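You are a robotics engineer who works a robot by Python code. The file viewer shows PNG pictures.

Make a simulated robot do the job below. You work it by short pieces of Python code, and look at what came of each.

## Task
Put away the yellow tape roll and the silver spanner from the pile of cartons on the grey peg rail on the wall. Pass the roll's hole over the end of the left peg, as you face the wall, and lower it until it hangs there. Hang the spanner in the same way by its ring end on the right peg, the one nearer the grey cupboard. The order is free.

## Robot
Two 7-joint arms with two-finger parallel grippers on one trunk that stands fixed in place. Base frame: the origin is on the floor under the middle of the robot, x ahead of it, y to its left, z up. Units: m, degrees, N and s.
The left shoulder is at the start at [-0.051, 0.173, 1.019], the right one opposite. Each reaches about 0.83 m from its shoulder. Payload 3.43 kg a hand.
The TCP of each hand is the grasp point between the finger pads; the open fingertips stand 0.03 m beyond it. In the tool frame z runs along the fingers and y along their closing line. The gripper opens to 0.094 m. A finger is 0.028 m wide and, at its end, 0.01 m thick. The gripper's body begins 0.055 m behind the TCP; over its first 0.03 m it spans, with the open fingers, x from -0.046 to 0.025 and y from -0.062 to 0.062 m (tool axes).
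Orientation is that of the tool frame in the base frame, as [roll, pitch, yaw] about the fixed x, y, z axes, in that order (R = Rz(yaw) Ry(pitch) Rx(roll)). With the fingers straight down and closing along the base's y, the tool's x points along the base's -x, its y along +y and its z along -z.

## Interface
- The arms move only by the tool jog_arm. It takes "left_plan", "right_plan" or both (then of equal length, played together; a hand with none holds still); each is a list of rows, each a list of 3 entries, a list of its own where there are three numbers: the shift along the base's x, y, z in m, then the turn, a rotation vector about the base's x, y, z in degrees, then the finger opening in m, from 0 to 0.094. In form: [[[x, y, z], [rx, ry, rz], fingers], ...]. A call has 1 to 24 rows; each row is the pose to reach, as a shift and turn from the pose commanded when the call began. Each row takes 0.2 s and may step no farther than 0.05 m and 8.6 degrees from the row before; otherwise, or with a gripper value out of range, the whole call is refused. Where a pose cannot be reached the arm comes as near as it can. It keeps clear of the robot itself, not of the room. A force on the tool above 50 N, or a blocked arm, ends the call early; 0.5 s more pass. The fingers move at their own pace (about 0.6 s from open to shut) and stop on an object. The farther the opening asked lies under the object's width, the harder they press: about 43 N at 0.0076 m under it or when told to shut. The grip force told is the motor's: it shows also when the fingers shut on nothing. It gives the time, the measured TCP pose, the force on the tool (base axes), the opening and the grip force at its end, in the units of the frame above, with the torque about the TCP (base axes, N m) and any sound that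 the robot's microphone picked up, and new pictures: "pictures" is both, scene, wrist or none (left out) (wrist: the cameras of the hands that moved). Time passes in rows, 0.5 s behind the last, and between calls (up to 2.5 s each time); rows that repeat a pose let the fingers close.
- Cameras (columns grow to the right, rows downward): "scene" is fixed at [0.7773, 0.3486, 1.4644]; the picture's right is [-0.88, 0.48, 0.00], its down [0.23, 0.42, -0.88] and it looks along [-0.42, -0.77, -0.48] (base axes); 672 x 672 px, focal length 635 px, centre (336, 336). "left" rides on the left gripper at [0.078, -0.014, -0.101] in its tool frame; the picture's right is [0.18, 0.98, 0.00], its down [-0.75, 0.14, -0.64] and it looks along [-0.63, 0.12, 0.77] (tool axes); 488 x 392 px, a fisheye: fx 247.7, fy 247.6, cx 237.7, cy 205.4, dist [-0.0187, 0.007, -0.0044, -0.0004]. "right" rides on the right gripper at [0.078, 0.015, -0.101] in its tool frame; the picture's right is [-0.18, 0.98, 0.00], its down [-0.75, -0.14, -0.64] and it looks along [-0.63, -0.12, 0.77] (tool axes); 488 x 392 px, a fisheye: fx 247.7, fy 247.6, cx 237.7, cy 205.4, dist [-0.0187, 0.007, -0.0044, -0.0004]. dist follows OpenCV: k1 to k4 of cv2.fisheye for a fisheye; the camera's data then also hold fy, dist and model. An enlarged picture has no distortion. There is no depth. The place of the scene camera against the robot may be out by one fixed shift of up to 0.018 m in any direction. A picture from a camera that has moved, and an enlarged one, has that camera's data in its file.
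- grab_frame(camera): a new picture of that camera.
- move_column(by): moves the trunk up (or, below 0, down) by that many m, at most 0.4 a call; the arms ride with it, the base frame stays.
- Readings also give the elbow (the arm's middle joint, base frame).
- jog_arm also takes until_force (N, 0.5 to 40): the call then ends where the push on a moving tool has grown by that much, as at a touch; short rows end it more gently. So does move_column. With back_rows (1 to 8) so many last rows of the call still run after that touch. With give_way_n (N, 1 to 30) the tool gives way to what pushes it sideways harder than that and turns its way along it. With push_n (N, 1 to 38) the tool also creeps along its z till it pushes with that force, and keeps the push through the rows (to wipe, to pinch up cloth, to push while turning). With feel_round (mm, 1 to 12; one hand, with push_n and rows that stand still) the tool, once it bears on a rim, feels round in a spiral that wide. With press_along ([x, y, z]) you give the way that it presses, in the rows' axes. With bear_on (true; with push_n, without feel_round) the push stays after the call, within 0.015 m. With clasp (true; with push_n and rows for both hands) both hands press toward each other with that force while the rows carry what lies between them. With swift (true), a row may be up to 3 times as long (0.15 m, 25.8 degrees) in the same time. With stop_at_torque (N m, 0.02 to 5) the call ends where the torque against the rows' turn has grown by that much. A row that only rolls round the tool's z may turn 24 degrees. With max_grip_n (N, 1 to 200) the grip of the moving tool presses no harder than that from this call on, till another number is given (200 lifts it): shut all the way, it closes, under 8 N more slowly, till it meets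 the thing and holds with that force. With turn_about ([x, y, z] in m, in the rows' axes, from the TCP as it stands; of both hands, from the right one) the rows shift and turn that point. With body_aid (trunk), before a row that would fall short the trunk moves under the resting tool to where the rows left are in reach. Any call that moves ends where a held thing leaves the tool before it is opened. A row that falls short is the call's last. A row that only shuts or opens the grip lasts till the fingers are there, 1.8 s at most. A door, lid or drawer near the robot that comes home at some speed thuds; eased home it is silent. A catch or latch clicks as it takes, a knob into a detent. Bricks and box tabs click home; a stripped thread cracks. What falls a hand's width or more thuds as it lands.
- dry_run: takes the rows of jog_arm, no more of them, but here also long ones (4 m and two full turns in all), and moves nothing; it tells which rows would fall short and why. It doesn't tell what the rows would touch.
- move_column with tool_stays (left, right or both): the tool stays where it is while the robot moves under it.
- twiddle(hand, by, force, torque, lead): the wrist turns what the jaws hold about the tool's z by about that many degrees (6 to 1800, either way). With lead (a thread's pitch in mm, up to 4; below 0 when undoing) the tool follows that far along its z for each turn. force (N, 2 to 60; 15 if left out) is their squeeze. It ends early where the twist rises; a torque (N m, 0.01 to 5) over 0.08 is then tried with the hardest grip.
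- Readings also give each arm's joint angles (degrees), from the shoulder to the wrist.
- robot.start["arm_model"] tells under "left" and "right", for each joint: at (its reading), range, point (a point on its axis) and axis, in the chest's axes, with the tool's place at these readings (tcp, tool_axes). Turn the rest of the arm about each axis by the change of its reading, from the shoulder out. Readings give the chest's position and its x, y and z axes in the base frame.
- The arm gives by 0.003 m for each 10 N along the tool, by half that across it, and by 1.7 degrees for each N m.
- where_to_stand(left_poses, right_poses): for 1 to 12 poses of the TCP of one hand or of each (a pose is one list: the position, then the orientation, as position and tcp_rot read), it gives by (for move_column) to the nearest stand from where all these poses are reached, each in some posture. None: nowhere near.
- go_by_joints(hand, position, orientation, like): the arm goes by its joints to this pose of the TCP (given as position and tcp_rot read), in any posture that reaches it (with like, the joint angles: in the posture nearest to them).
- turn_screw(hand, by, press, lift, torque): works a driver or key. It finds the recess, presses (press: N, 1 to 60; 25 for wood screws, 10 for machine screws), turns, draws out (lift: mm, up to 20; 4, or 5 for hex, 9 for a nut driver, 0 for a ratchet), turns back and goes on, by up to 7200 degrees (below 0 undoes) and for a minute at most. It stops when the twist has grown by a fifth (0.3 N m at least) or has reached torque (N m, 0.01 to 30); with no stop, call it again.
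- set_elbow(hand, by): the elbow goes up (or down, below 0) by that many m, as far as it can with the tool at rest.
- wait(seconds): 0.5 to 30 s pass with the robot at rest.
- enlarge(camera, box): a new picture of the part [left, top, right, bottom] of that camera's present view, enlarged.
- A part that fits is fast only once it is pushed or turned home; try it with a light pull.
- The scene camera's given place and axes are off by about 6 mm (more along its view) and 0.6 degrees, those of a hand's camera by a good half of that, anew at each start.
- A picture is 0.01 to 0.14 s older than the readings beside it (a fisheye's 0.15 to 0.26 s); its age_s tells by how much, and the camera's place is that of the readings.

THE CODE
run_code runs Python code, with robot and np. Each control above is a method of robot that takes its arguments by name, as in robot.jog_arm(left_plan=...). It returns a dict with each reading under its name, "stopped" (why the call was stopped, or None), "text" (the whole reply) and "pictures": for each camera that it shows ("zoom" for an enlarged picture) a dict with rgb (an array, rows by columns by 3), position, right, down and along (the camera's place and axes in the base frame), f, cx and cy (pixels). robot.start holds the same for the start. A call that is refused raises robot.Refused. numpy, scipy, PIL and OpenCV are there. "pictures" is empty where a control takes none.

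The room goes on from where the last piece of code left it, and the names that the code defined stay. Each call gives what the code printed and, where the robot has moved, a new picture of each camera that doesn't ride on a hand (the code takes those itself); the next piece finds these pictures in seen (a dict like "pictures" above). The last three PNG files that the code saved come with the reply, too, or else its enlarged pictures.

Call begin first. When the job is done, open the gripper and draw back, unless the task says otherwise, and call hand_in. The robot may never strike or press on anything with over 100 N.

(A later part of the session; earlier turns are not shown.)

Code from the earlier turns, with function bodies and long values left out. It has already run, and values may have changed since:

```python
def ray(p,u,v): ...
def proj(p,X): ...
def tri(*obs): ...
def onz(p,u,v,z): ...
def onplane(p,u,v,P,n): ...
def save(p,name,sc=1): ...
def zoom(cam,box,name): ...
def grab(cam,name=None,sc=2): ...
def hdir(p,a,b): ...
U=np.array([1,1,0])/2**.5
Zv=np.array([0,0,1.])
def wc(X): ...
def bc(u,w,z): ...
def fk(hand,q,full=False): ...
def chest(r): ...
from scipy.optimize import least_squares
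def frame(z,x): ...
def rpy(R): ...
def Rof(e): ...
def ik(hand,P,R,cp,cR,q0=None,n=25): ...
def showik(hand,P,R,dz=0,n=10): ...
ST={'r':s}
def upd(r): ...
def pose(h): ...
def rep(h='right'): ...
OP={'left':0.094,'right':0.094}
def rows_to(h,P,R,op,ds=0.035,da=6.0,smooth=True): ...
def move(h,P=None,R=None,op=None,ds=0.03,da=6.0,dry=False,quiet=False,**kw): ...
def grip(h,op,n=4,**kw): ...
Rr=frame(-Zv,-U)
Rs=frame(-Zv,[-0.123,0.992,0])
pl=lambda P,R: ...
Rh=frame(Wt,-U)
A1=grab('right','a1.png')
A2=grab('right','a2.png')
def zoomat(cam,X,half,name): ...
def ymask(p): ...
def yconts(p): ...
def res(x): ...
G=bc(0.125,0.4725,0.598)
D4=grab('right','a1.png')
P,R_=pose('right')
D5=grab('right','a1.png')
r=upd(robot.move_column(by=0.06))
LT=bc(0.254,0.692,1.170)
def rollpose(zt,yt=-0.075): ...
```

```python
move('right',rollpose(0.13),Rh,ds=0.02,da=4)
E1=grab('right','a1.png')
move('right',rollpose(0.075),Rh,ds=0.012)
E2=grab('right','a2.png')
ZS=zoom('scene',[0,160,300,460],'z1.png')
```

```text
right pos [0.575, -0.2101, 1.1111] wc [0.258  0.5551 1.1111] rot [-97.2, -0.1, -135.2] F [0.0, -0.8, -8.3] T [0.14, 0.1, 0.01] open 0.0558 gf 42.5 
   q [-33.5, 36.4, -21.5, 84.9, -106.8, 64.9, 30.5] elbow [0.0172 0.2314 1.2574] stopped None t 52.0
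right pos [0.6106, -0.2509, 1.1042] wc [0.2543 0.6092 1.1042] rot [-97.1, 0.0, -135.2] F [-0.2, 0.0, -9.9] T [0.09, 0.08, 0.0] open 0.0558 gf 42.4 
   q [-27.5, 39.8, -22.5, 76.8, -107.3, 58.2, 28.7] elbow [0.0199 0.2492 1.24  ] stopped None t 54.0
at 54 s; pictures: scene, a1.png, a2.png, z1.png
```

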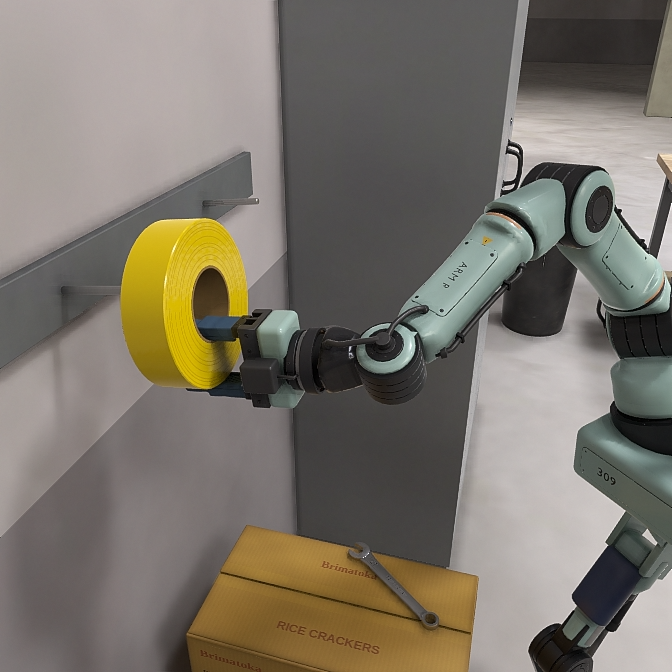

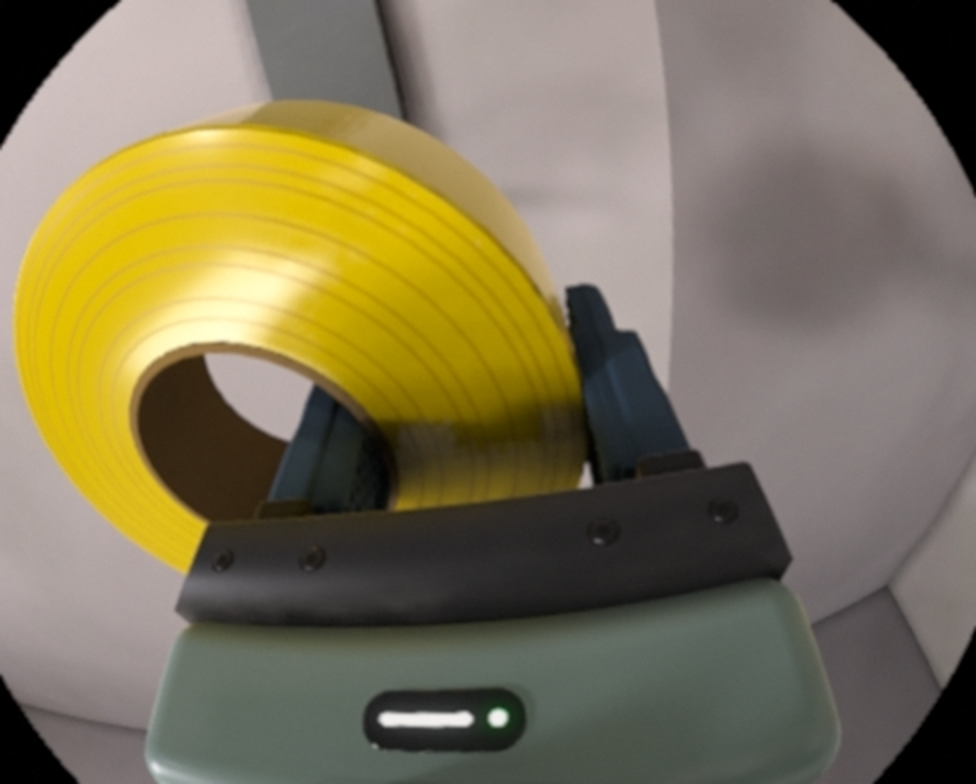

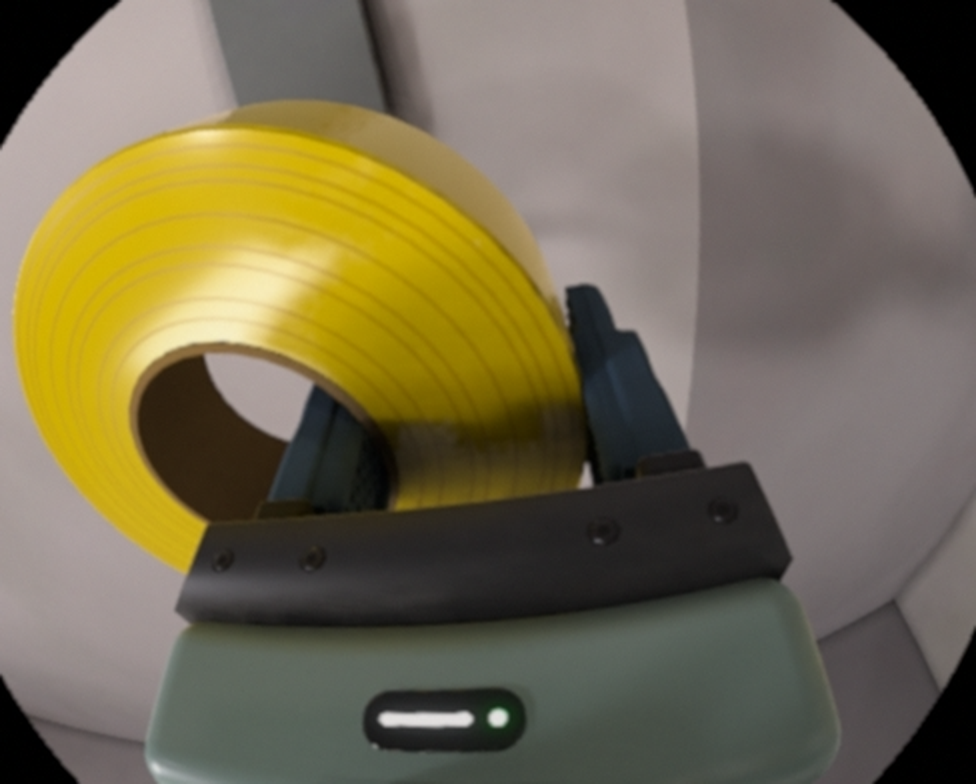

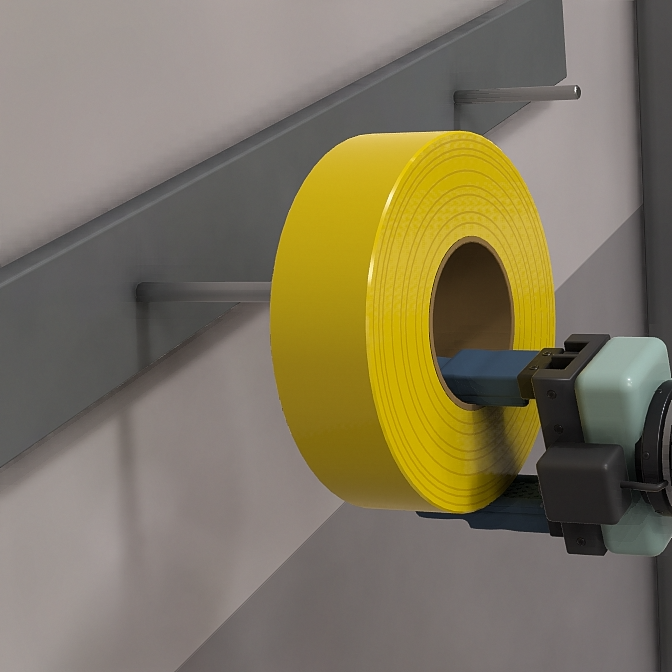

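```python
r=move('right',rollpose(-0.02,-0.078),Rh,ds=0.005,until_force=5)
E3=grab('right','a1.png')
ZS=zoom('scene',[0,160,300,460],'z1.png')
```

```text
right pos [0.6744, -0.3171, 1.09] wc [0.2526 0.7011 1.09  ] rot [-96.9, 0.1, -134.7] F [0.1, 0.1, -8.9] T [0.08, 0.07, -0.03] open 0.0558 gf 42.0 
   q [-15.2, 50.3, -21.6, 53.5, -102.3, 46.7, 19.4] elbow [0.0409 0.2964 1.1766] stopped None t 58.5
at 58 s; pictures: scene, a1.png, z1.png
```

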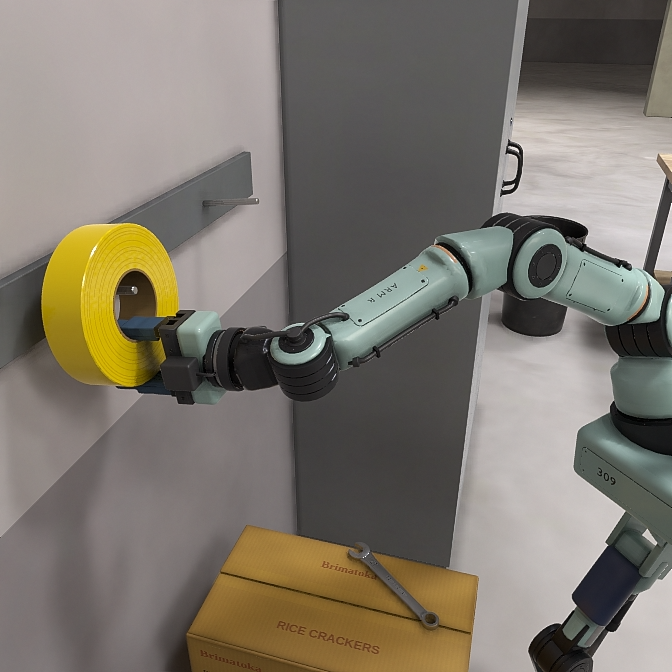

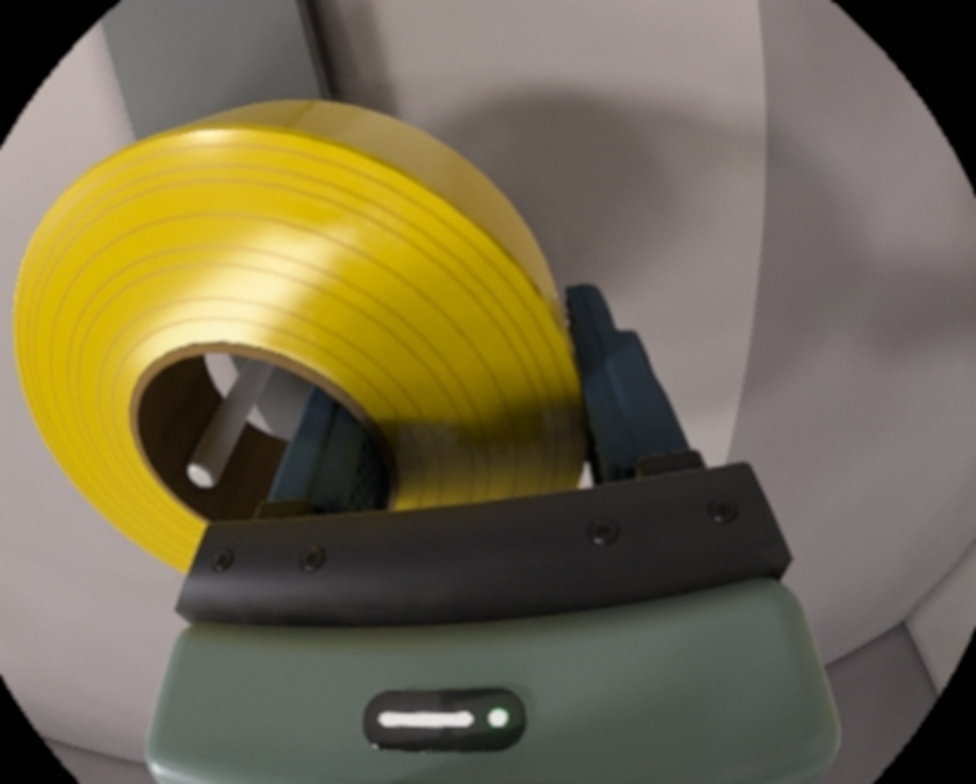

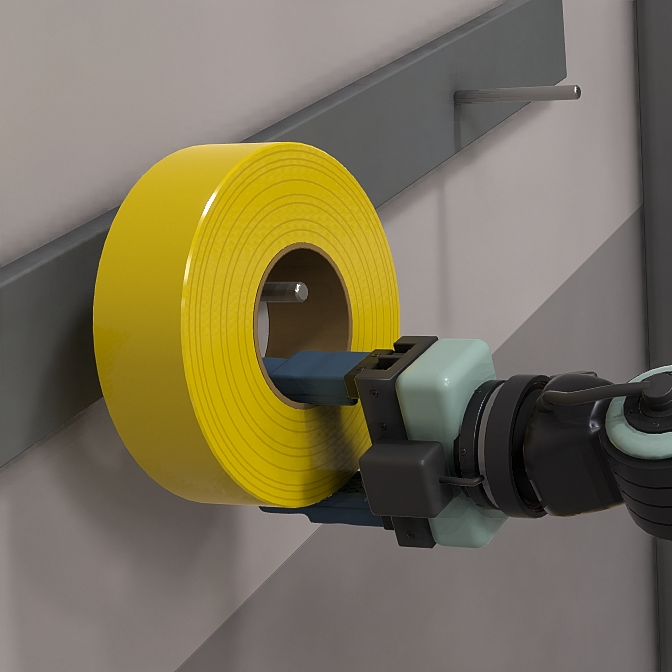

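```python
P,R_=pose('right')
def tf(X): P,R_=pose('right');return R_.T@(X-P)
X,e=tri((E3,201/2,475/2),(ZS,301,292));print('tip',wc(X),tf(X),e)
X,e=tri((E3,201/2,475/2),(A1,200,137.5),(A2,243,68.5));print('tip hand only',wc(X),tf(X),e)
i3=np.array([(129,410),(160,360),(225,341),(300,362),(360,404),(397,480),(160,493)])/2
o3=np.array([(14,310),(60,200),(230,128),(400,172),(530,285),(60,450),(150,550)])/2
def res(x):
    Pp=P+R_[:,2]*x[2];out=[]
    out+=[np.hypot(*(tf(onplane(E3,*q,Pp,R_[:,2]))[:2]-x[:2]))-0.0415 for q in i3]
    out+=[np.hypot(*(tf(onplane(E3,*q,Pp,R_[:,2]))[:2]-x[:2]))-0.0895 for q in o3]
    return out
o=least_squares(res,[0,-0.06,-0.012]);print(o.x,o.fun)
```

```text
tip [0.2519 0.6944 1.1739] [ 0.0005 -0.0825 -0.0167] [0.0037, 0.0037]
tip hand only [0.2546 0.6953 1.1712] [-0.0022 -0.0799 -0.0155] [0.0004, 0.0009, 0.0005]
[-0.0052 -0.0637 -0.0101] [ 0.0008 -0.0009 -0.0002 -0.0005 -0.0003 -0.0003  0.0049  0.0008  0.0005
  0.0007  0.0008  0.0006 -0.0054 -0.0004]
at 58 s; pictures: none, as the robot has not moved
```

```python
P,R_=pose('right')
r=move('right',P+Rh[:,2]*0.023,Rh,ds=0.004,until_force=4)
P,R_=pose('right')
r=move('right',P+[0,0,-0.026],Rh,ds=0.002,until_force=4,quiet=True)
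r=upd(robot.wait(seconds=0.7));rep()
E4=grab('right','a1.png')
ZS=zoom('scene',[0,180,260,440],'z1.png')
```

```text
right pos [0.6897, -0.3326, 1.0876] wc [0.2525 0.7229 1.0876] rot [-96.9, 0.1, -134.7] F [-1.7, -0.3, -9.2] T [0.08, 0.06, 0.01] open 0.0558 gf 41.4 
   q [-11.5, 54.3, -20.1, 44.4, -98.8, 44.5, 13.7] elbow [0.0433 0.3041 1.1529] stopped None t 60.3
right pos [0.6898, -0.3334, 1.0707] wc [0.252  0.7235 1.0707] rot [-97.2, -0.4, -135.2] F [0.3, 0.0, -5.4] T [0.23, 0.1, 0.01] open 0.0558 gf 42.2 
   q [-11.3, 55.7, -20.8, 44.6, -99.1, 44.9, 15.3] elbow [0.0482 0.3071 1.1426] stopped stopped in row 12 (right hand): the force on the tool changed by as much as was asked; the commanded pose now lies on the row's line, as far along as the tool got t 63.2
clock: 63.2
left_position: [0.2967, 0.1618, 1.2424]
left_tcp_rot: [-179.9, 0.0, -180.0]
left_ft_force: [-1.1, 0.3, -0.2]
left_torque: [0.0, 0.0, 0.0]
left_opening: 0.0938
left_gripper_force: 0.1
left_joint angles: [-38.3, 4.2, -8.8, 70.0, -21.5, 108.1, 21.9]
left_elbow: [0.0389, 0.2523, 1.3241]
right_position: [0.6898, -0.3334, 1.0707]
right_tcp_rot: [-97.2, -0.4, -135.2]
right_ft_force: [0.3, 0.0, -5.4]
right_torque: [0.23, 0.1, 0.01]
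right_opening: 0.0558
right_gripper_force: 42.2
right_joint angles: [-11.3, 55.7, -20.8, 44.6, -99.1, 44.9, 15.3]
right_elbow: [0.2512, -0.1831, 1.1426]
right joints allow a turn about the tool's z of: [160.0, -180.0]
trunk travel left (down, up): [-0.297, 0.038]
chest position: [-0.0791, 0.0009, 1.0262]
chest axes: [[0.9919, 0.0, -0.127], [0.0, 1.0, 0.0003], [0.127, -0.0003, 0.9919]]
stopped in row 12 (right hand): the force on the tool changed by as much as was asked; the commanded pose now lies on the row's line, as far along as the tool got
right pos [0.69, -0.3334, 1.0707] wc [0.2522 0.7237 1.0707] rot [-97.1, -0.3, -135.2] F [-0.3, -0.5, -8.1] T [0.18, 0.05, 0.01] open 0.0558 gf 42.0 
   q [-11.3, 55.7, -20.8, 44.6, -99.3, 44.9, 15.5] elbow [0.0482 0.3071 1.1426] stopped None t 63.9
at 64 s; pictures: scene, a1.png, z1.png
```

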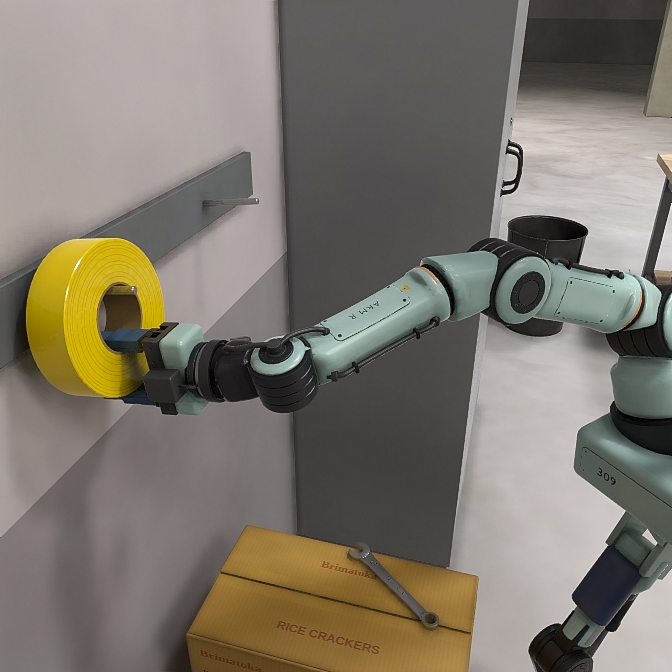

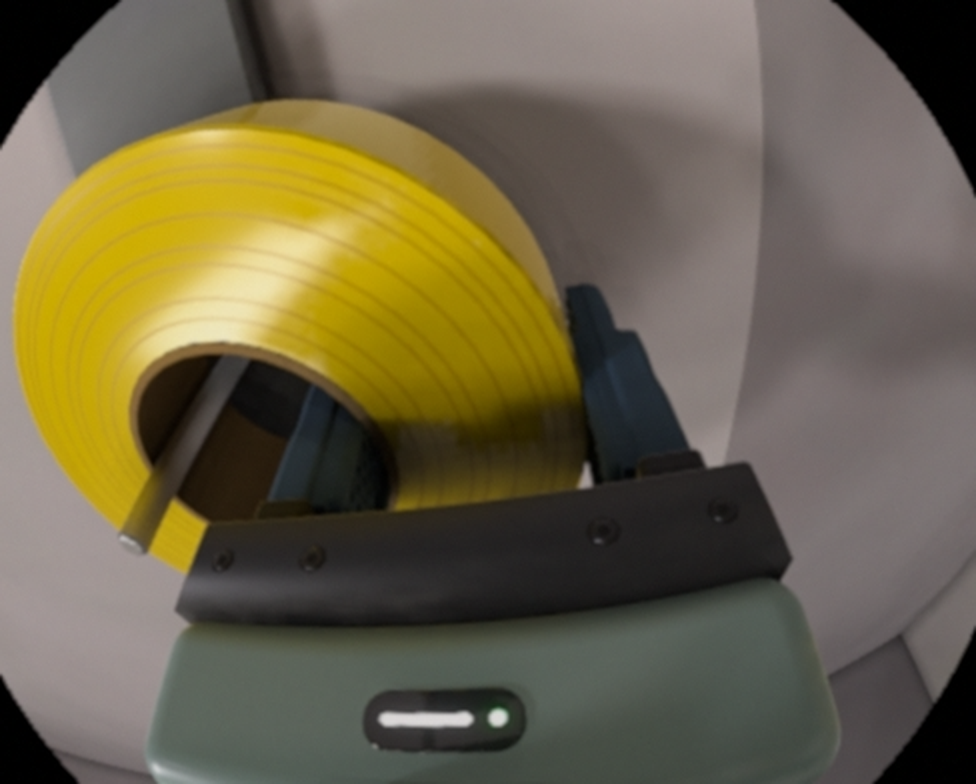

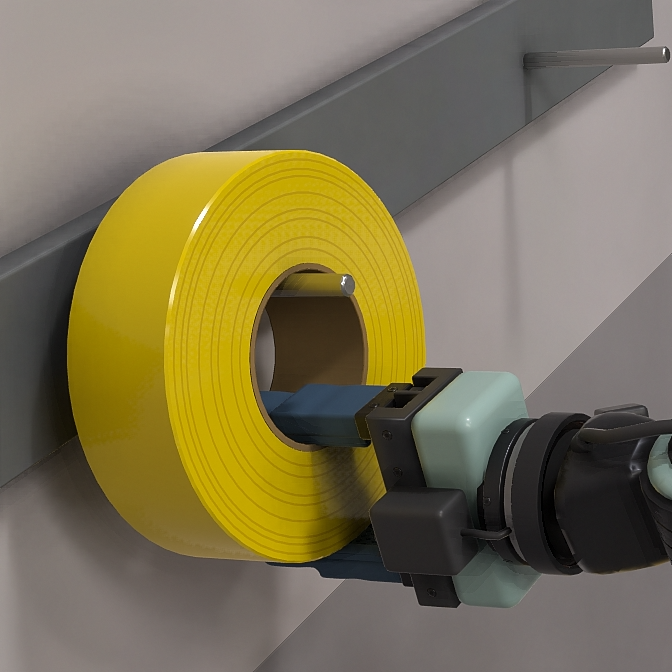

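```python
def rel(h,d,rv=(0,0,0),n=2,hold=2,op=None,**kw):
    if op is None: op=OP[h]
    rows=[[list(map(float,np.array(d)*(i+1)/n)),list(map(float,np.array(rv)*(i+1)/n)),float(op)] for i in range(n)]
    rows+=[rows[-1]]*hold
    r=upd(robot.jog_arm(**{h+'_plan':rows},**kw));OP[h]=op;rep(h);return r
rel('right',-0.0015*U+[0,0,-0.0008],hold=4)
for i in range(4):
    if ST['r']['right_ft_force'][2]>-2.5: break
    rel('right',[0,0,-0.0006],hold=4)
```

```text
right pos [0.6899, -0.3342, 1.0712] wc [0.2515 0.7241 1.0712] rot [-97.1, -0.4, -135.1] F [0.5, 0.9, -3.8] T [0.11, 0.18, -0.01] open 0.0558 gf 42.5 
   q [-11.4, 55.4, -20.9, 45.2, -99.4, 44.8, 15.7] elbow [0.0446 0.306  1.1453] stopped None t 65.2
right pos [0.6898, -0.3342, 1.0712] wc [0.2514 0.7241 1.0712] rot [-97.1, -0.4, -135.1] F [1.4, 0.3, -3.2] T [0.14, 0.2, -0.02] open 0.0558 gf 42.4 
   q [-11.4, 55.4, -20.9, 45.2, -99.4, 44.8, 15.6] elbow [0.0446 0.306  1.1453] stopped None t 66.5
right pos [0.6882, -0.3343, 1.0719] wc [0.2502 0.723  1.0719] rot [-97.1, -0.4, -135.1] F [0.8, -0.8, 0.9] T [0.16, 0.2, 0.03] open 0.0558 gf 41.9 
   q [-11.4, 55.3, -21.0, 45.5, -99.5, 44.8, 15.9] elbow [0.0462 0.3086 1.148 ] stopped None t 67.8
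at 68 s; pictures: scene
```

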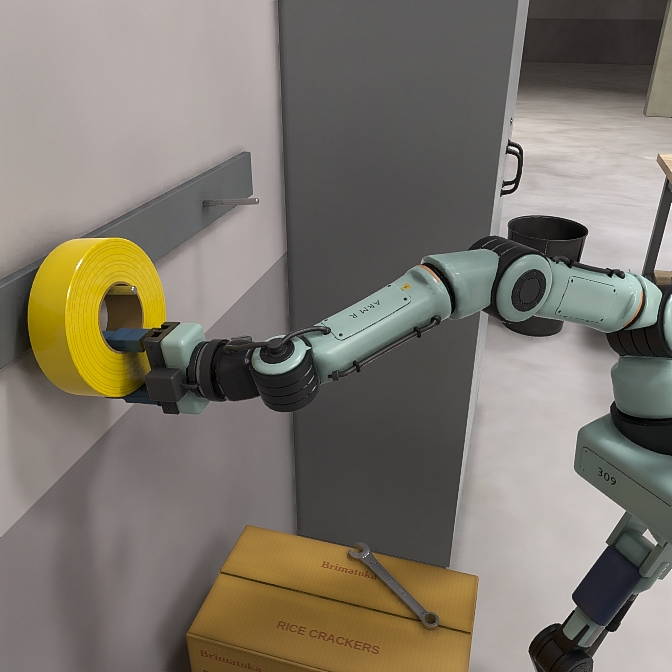

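```python
grip('right',0.066,n=4)
grip('right',0.078,n=3)
E5=grab('right','a1.png')
P,R_=pose('right')
r=move('right',P-Rh[:,2]*0.08,Rh,ds=0.006,until_force=4)
ZS=zoom('scene',[0,180,260,440],'z1.png')
```

```text
right pos [0.6896, -0.3357, 1.0694] wc [0.2502 0.725  1.0694] rot [-97.2, -0.5, -135.2] F [-0.3, -0.3, -1.1] T [-0.01, 0.01, 0.02] open 0.0654 gf 0.1 
   q [-11.2, 55.6, -20.9, 45.1, -99.3, 44.7, 15.7] elbow [0.0475 0.3096 1.1423] stopped None t 70.3
right pos [0.6893, -0.3356, 1.0696] wc [0.2501 0.7247 1.0696] rot [-96.8, -0.1, -135.2] F [-0.3, 0.6, -1.0] T [-0.03, 0.0, 0.04] open 0.0777 gf 0.1 
   q [-11.4, 55.5, -21.3, 45.5, -99.9, 44.7, 16.7] elbow [0.0449 0.3077 1.1454] stopped None t 71.5
right pos [0.6337, -0.2783, 1.0774] wc [0.2513 0.6449 1.0774] rot [-96.8, -0.1, -135.2] F [-0.4, 0.5, -1.0] T [0.04, 0.01, 0.02] open 0.0777 gf 0.1 
   q [-23.2, 45.0, -24.6, 70.7, -107.5, 53.4, 30.3] elbow [0.0353 0.2665 1.2132] stopped None t 75.3
at 75 s; pictures: scene, a1.png, z1.png
```

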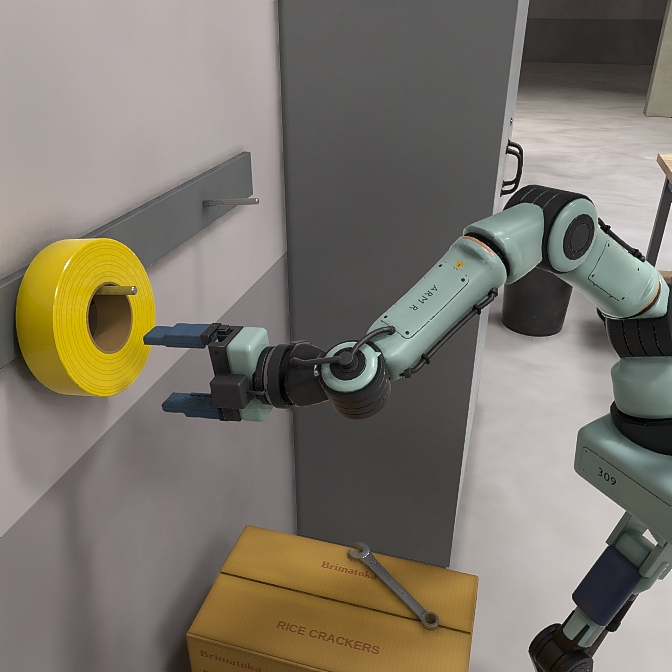

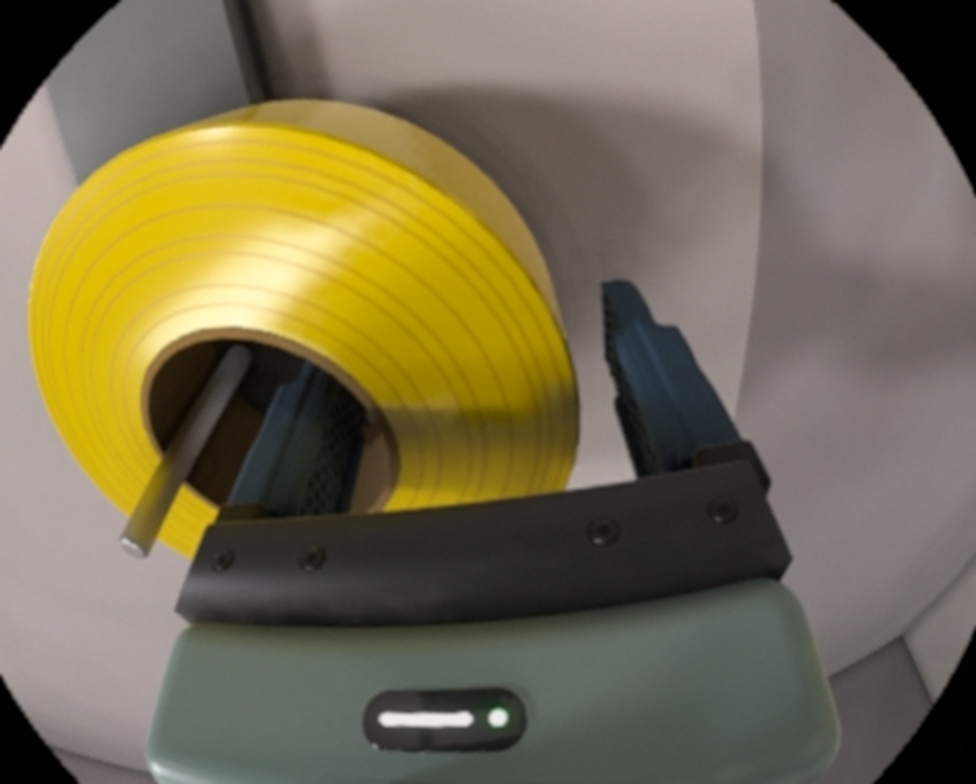

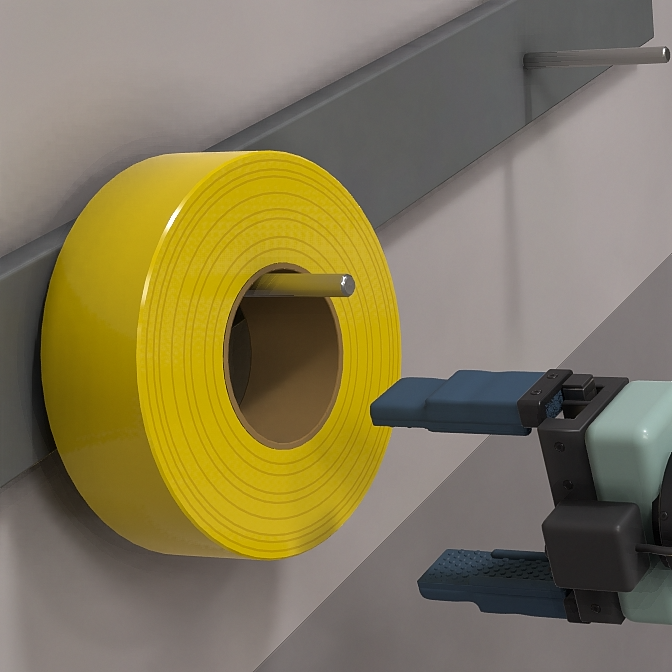

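```python
move('right',bc(0.18,0.54,1.06),Rh,quiet=True)
move('right',bc(0.08,0.45,0.85),Rr,quiet=True)
move('right',np.array([0.325,-0.235,0.76]),Rs,dry=True,da=8)
move('right',np.array([0.325,-0.235,0.76]),Rs,da=8)
F1=grab('right','a1.png')
ZS=zoom('scene',[290,480,480,670],'z1.png')
```

```text
every row is in reach
right pos [0.3259, -0.2361, 0.7595] wc [0.0635 0.3974 0.7595] rot [180.0, -0.1, 96.9] F [0.1, -0.4, -0.3] T [0.01, 0.02, -0.02] open 0.0777 gf 0.1 
   q [-18.6, 37.8, -34.6, 117.4, 5.6, 19.6, 68.6] elbow [-0.0071  0.2837  1.2306] stopped None t 83.8
at 84 s; pictures: scene, a1.png, z1.png
```

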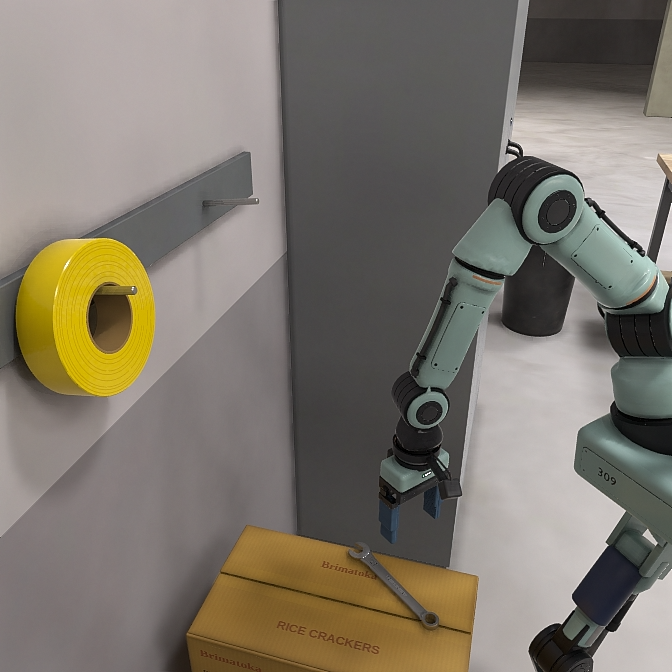

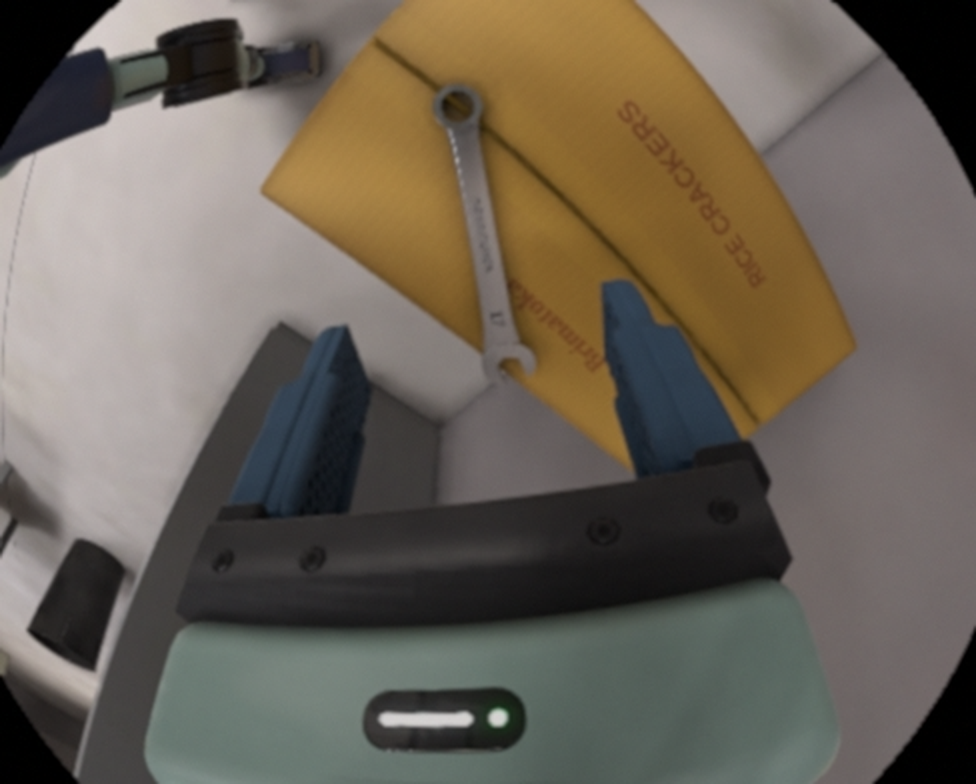

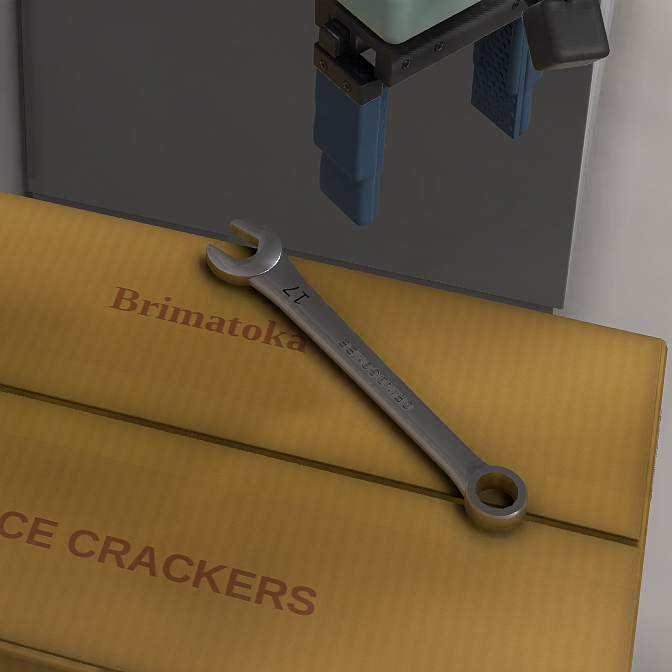

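```python
move('right',np.array([0.37,-0.22,0.67]),Rs,op=0.05)
F2=grab('right','a1.png')
move('right',np.array([0.29,-0.23,0.67]),Rs)
F3=grab('right','a2.png')
```

```text
right pos [0.369, -0.2199, 0.6707] wc [0.1054 0.4164 0.6707] rot [180.0, -0.1, 96.8] F [0.0, 0.4, 0.1] T [-0.01, 0.02, -0.03] open 0.0497 gf 0.1 
   q [-10.6, 54.7, -27.4, 102.0, 9.8, 17.5, 68.4] elbow [0.0381 0.3167 1.1475] stopped None t 85.1
right pos [0.29, -0.2295, 0.6693] wc [0.0428 0.3673 0.6693] rot [-179.9, 0.2, 97.5] F [0.1, 0.5, 0.2] T [0.01, -0.01, 0.03] open 0.0497 gf 0.0 
   q [-8.0, 49.4, -26.0, 119.6, 9.1, 3.6, 64.5] elbow [0.013  0.3199 1.167 ] stopped None t 86.4
at 86 s; pictures: scene, a1.png, a2.png
```

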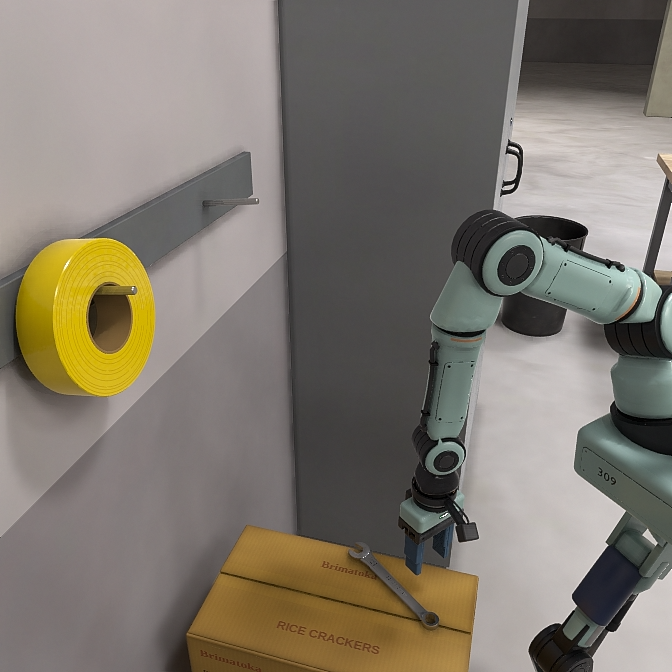

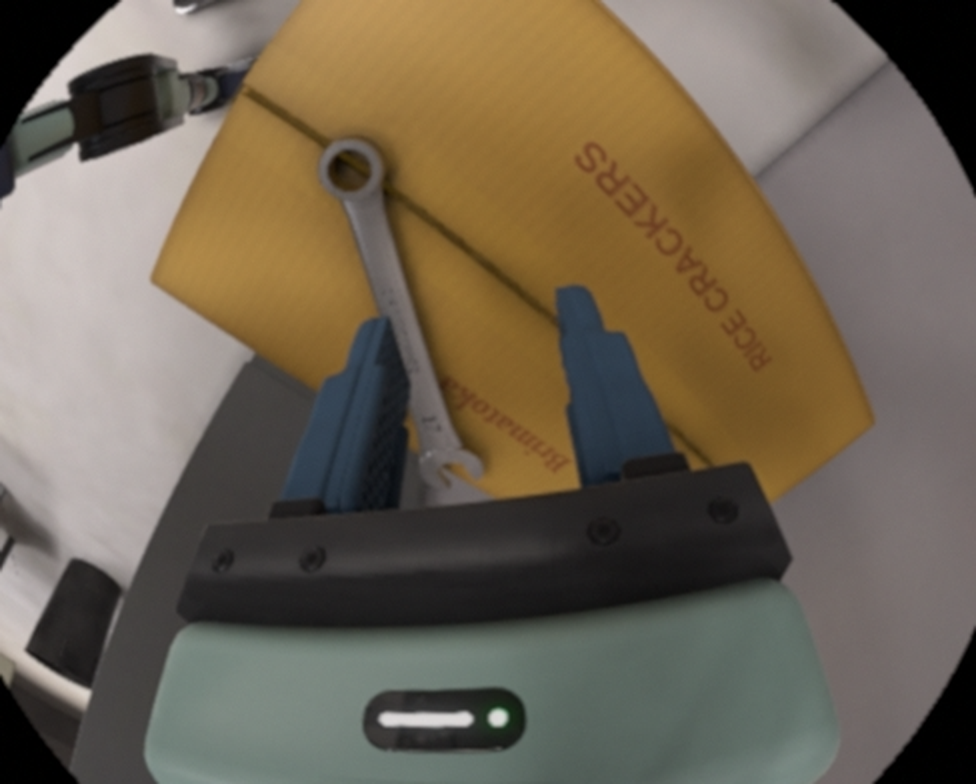

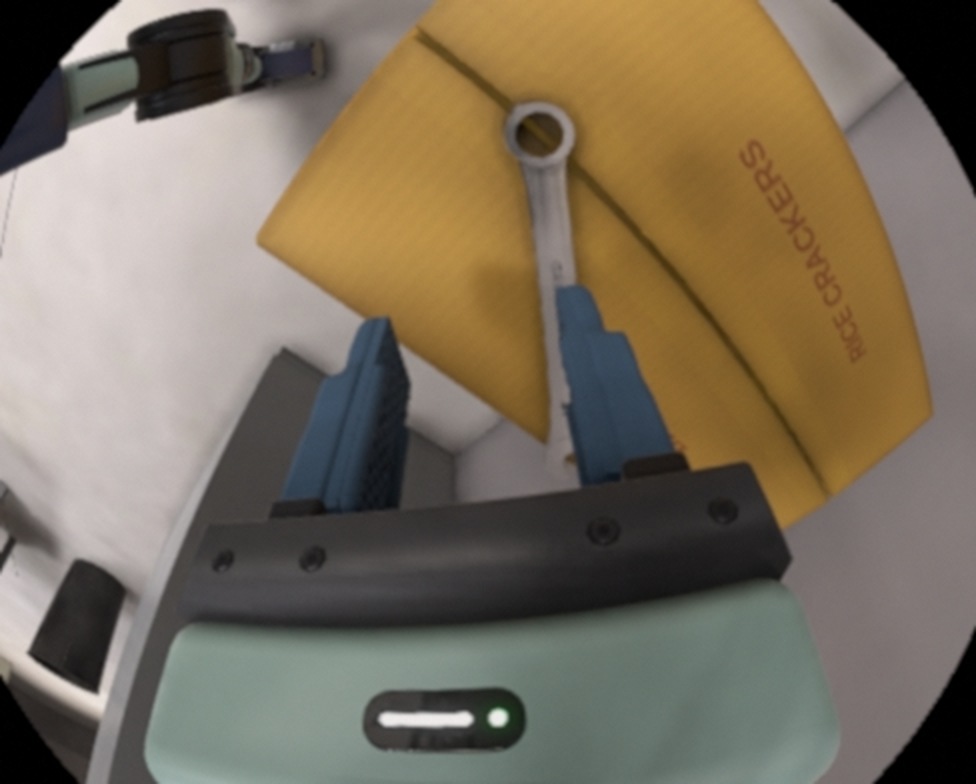

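```python
RG,e=tri((F1,458/2,105/2),(F2,351/2,170/2),(F3,540/2,134/2));print('ring',RG,e)
print(tri((F1,458/2,105/2),(F2,351/2,170/2),(F3,540/2,134/2),(D5,799/2,211/2),(D4,844/2,235/2)))
print('corner',tri((F1,261/2,189/2),(F2,151/2,279/2),(F3,257/2,240/2)))
print('corner',tri((F1,857/2,345/2),(F2,875/2,421/2),(F3,934/2,412/2)))
for p,q in [(F1,(498,320)),(F2,(432,423)),(F1,(483,235)),(F2,(379,250)),(F3,(553,240))]:
    X=onz(p,q[0]/2,q[1]/2,RG[2]-0.002);d=RG-X;print(X,np.degrees(np.arctan2(d[1],d[0])),np.linalg.norm(d))
print('outer dia',np.linalg.norm(onz(F3,504/2,136/2,RG[2])-onz(F3,576/2,132/2,RG[2])),'inner',np.linalg.norm(onz(F3,517/2,136/2,RG[2])-onz(F3,563/2,132/2,RG[2])))
print('shaft',np.linalg.norm(onz(F3,535/2,240/2,RG[2])-onz(F3,572/2,238/2,RG[2])))
```

```text
ring [ 0.3197 -0.1787  0.5638] [0.0014, 0.0006, 0.0014]
(array([ 0.3203, -0.1771,  0.5741]), [0.0009, 0.0018, 0.003, 0.0013, 0.0002])
corner (array([ 0.1842, -0.2179,  0.5471]), [0.0019, 0.0009, 0.0024])
corner (array([ 0.6743, -0.3583,  0.5485]), [0.0018, 0.0019, 0.0014])
[ 0.337  -0.3252  0.5618] 96.73273474354835 0.14754683046795045
[ 0.3374 -0.3213  0.5618] 97.10103487024867 0.14366184404500618
[ 0.3302 -0.2624  0.5618] 97.13335590208564 0.08434661305408717
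[ 0.3254 -0.2174  0.5618] 98.40786128545648 0.03914898161688523
[ 0.3245 -0.2283  0.5618] 95.54473825025394 0.04981657593012986
outer dia 0.02912792594339333 inner 0.01864781187440498
shaft 0.01633342657479669
at 86 s; pictures: none, as the robot has not moved
```

```python
ax=np.array([np.cos(np.radians(97)),np.sin(np.radians(97)),0]);Rs=frame(-Zv,ax)
GS=np.array([0.319,-0.176,0])-ax*0.065
move('right',GS+[0,0,0.66],Rs,op=0.042,quiet=True)
move('right',GS+[0,0,0.615],Rs,ds=0.012)
F4=grab('right','a1.png')
ZS=zoom('scene',[310,490,480,660],'z1.png')
```

```text
right pos [0.3266, -0.24, 0.6155] wc [0.0612 0.4006 0.6155] rot [179.8, -0.1, 96.9] F [-0.3, -1.0, 0.7] T [-0.02, 0.01, -0.01] open 0.0413 gf 0.1 
   q [-2.1, 59.1, -23.0, 105.7, 10.0, 6.6, 63.5] elbow [0.0231 0.341  1.1099] stopped None t 88.6
at 89 s; pictures: scene, a1.png, z1.png
```

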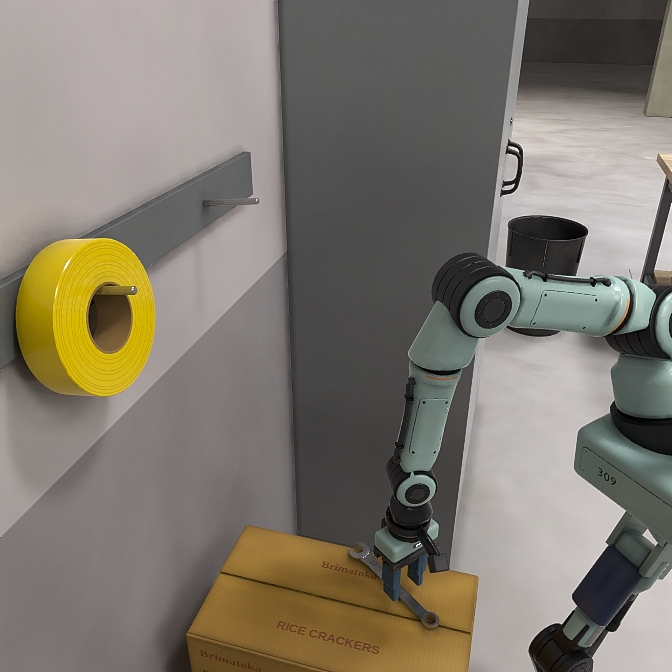

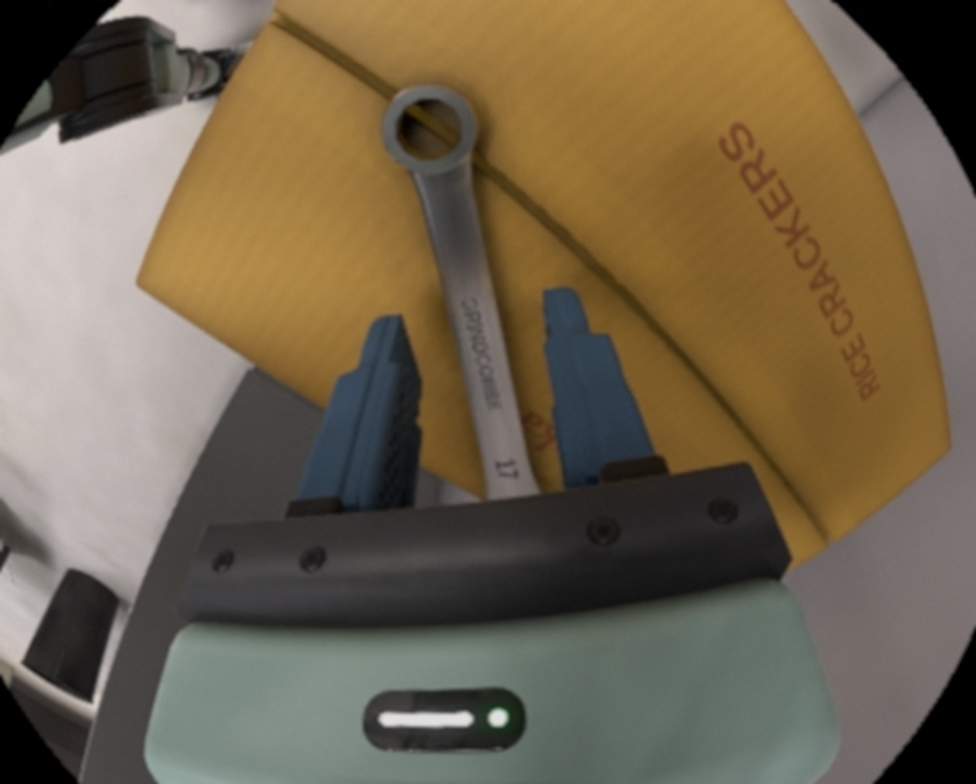

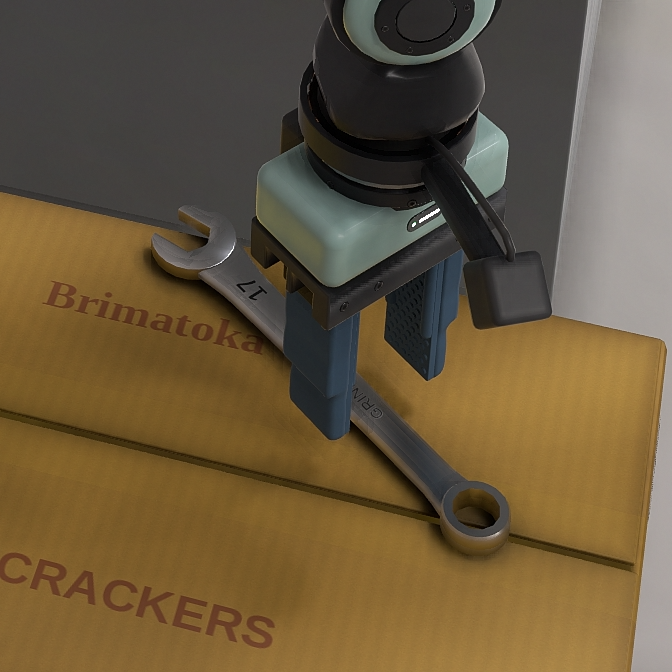

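```python
r=move('right',GS+[0,0,0.578],Rs,ds=0.0025,until_force=3,quiet=True)
rep()
F5=grab('right','a1.png')
ZS=zoom('scene',[340,540,460,660],'z1.png')
```

```text
right pos [0.3265, -0.2392, 0.5934] wc [0.0617 0.4    0.5934] rot [-179.8, 0.2, 97.0] F [-2.3, 0.1, 3.2] T [0.02, 0.03, 0.01] open 0.0415 gf 0.1 
   q [-0.9, 62.9, -22.6, 102.5, 10.4, 6.0, 63.5] elbow [0.0286 0.3431 1.0921] stopped stopped in row 12 (right hand): the force on the tool changed by as much as was asked; the commanded pose now lies on the row's line, as far along as the tool got t 91.4
clock: 91.4
left_position: [0.2971, 0.1628, 1.2416]
left_tcp_rot: [-179.9, 0.0, -180.0]
left_ft_force: [0.5, -1.0, -0.2]
left_torque: [-0.02, -0.02, -0.02]
left_opening: 0.0938
left_gripper_force: 0.1
left_joint angles: [-38.3, 4.2, -8.8, 70.0, -21.5, 108.1, 21.9]
left_elbow: [0.0389, 0.2523, 1.3241]
right_position: [0.3265, -0.2392, 0.5934]
right_tcp_rot: [-179.8, 0.2, 97.0]
right_ft_force: [-2.3, 0.1, 3.2]
right_torque: [0.02, 0.03, 0.01]
right_opening: 0.0415
right_gripper_force: 0.1
right_joint angles: [-0.9, 62.9, -22.6, 102.5, 10.4, 6.0, 63.5]
right_elbow: [0.2628, -0.2224, 1.0921]
right joints allow a turn about the tool's z of: [160.0, -310.0]
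trunk travel left (down, up): [-0.297, 0.039]
chest position: [-0.0784, 0.0002, 1.0258]
chest axes: [[0.992, 0.0, -0.126], [0.0, 1.0, -0.0001], [0.126, 0.0001, 0.992]]
stopped in row 12 (right hand): the force on the tool changed by as much as was asked; the commanded pose now lies on the row's line, as far along as the tool got
right pos [0.3265, -0.2392, 0.5934] wc [0.0617 0.4    0.5934] rot [-179.8, 0.2, 97.0] F [-2.3, 0.1, 3.2] T [0.02, 0.03, 0.01] open 0.0415 gf 0.1 
   q [-0.9, 62.9, -22.6, 102.5, 10.4, 6.0, 63.5] elbow [0.0286 0.3431 1.0921] stopped stopped in row 12 (right hand): the force on the tool changed by as much as was asked; the commanded pose now lies on the row's line, as far along as the tool got t 91.4
at 92 s; pictures: scene, a1.png, z1.png
```

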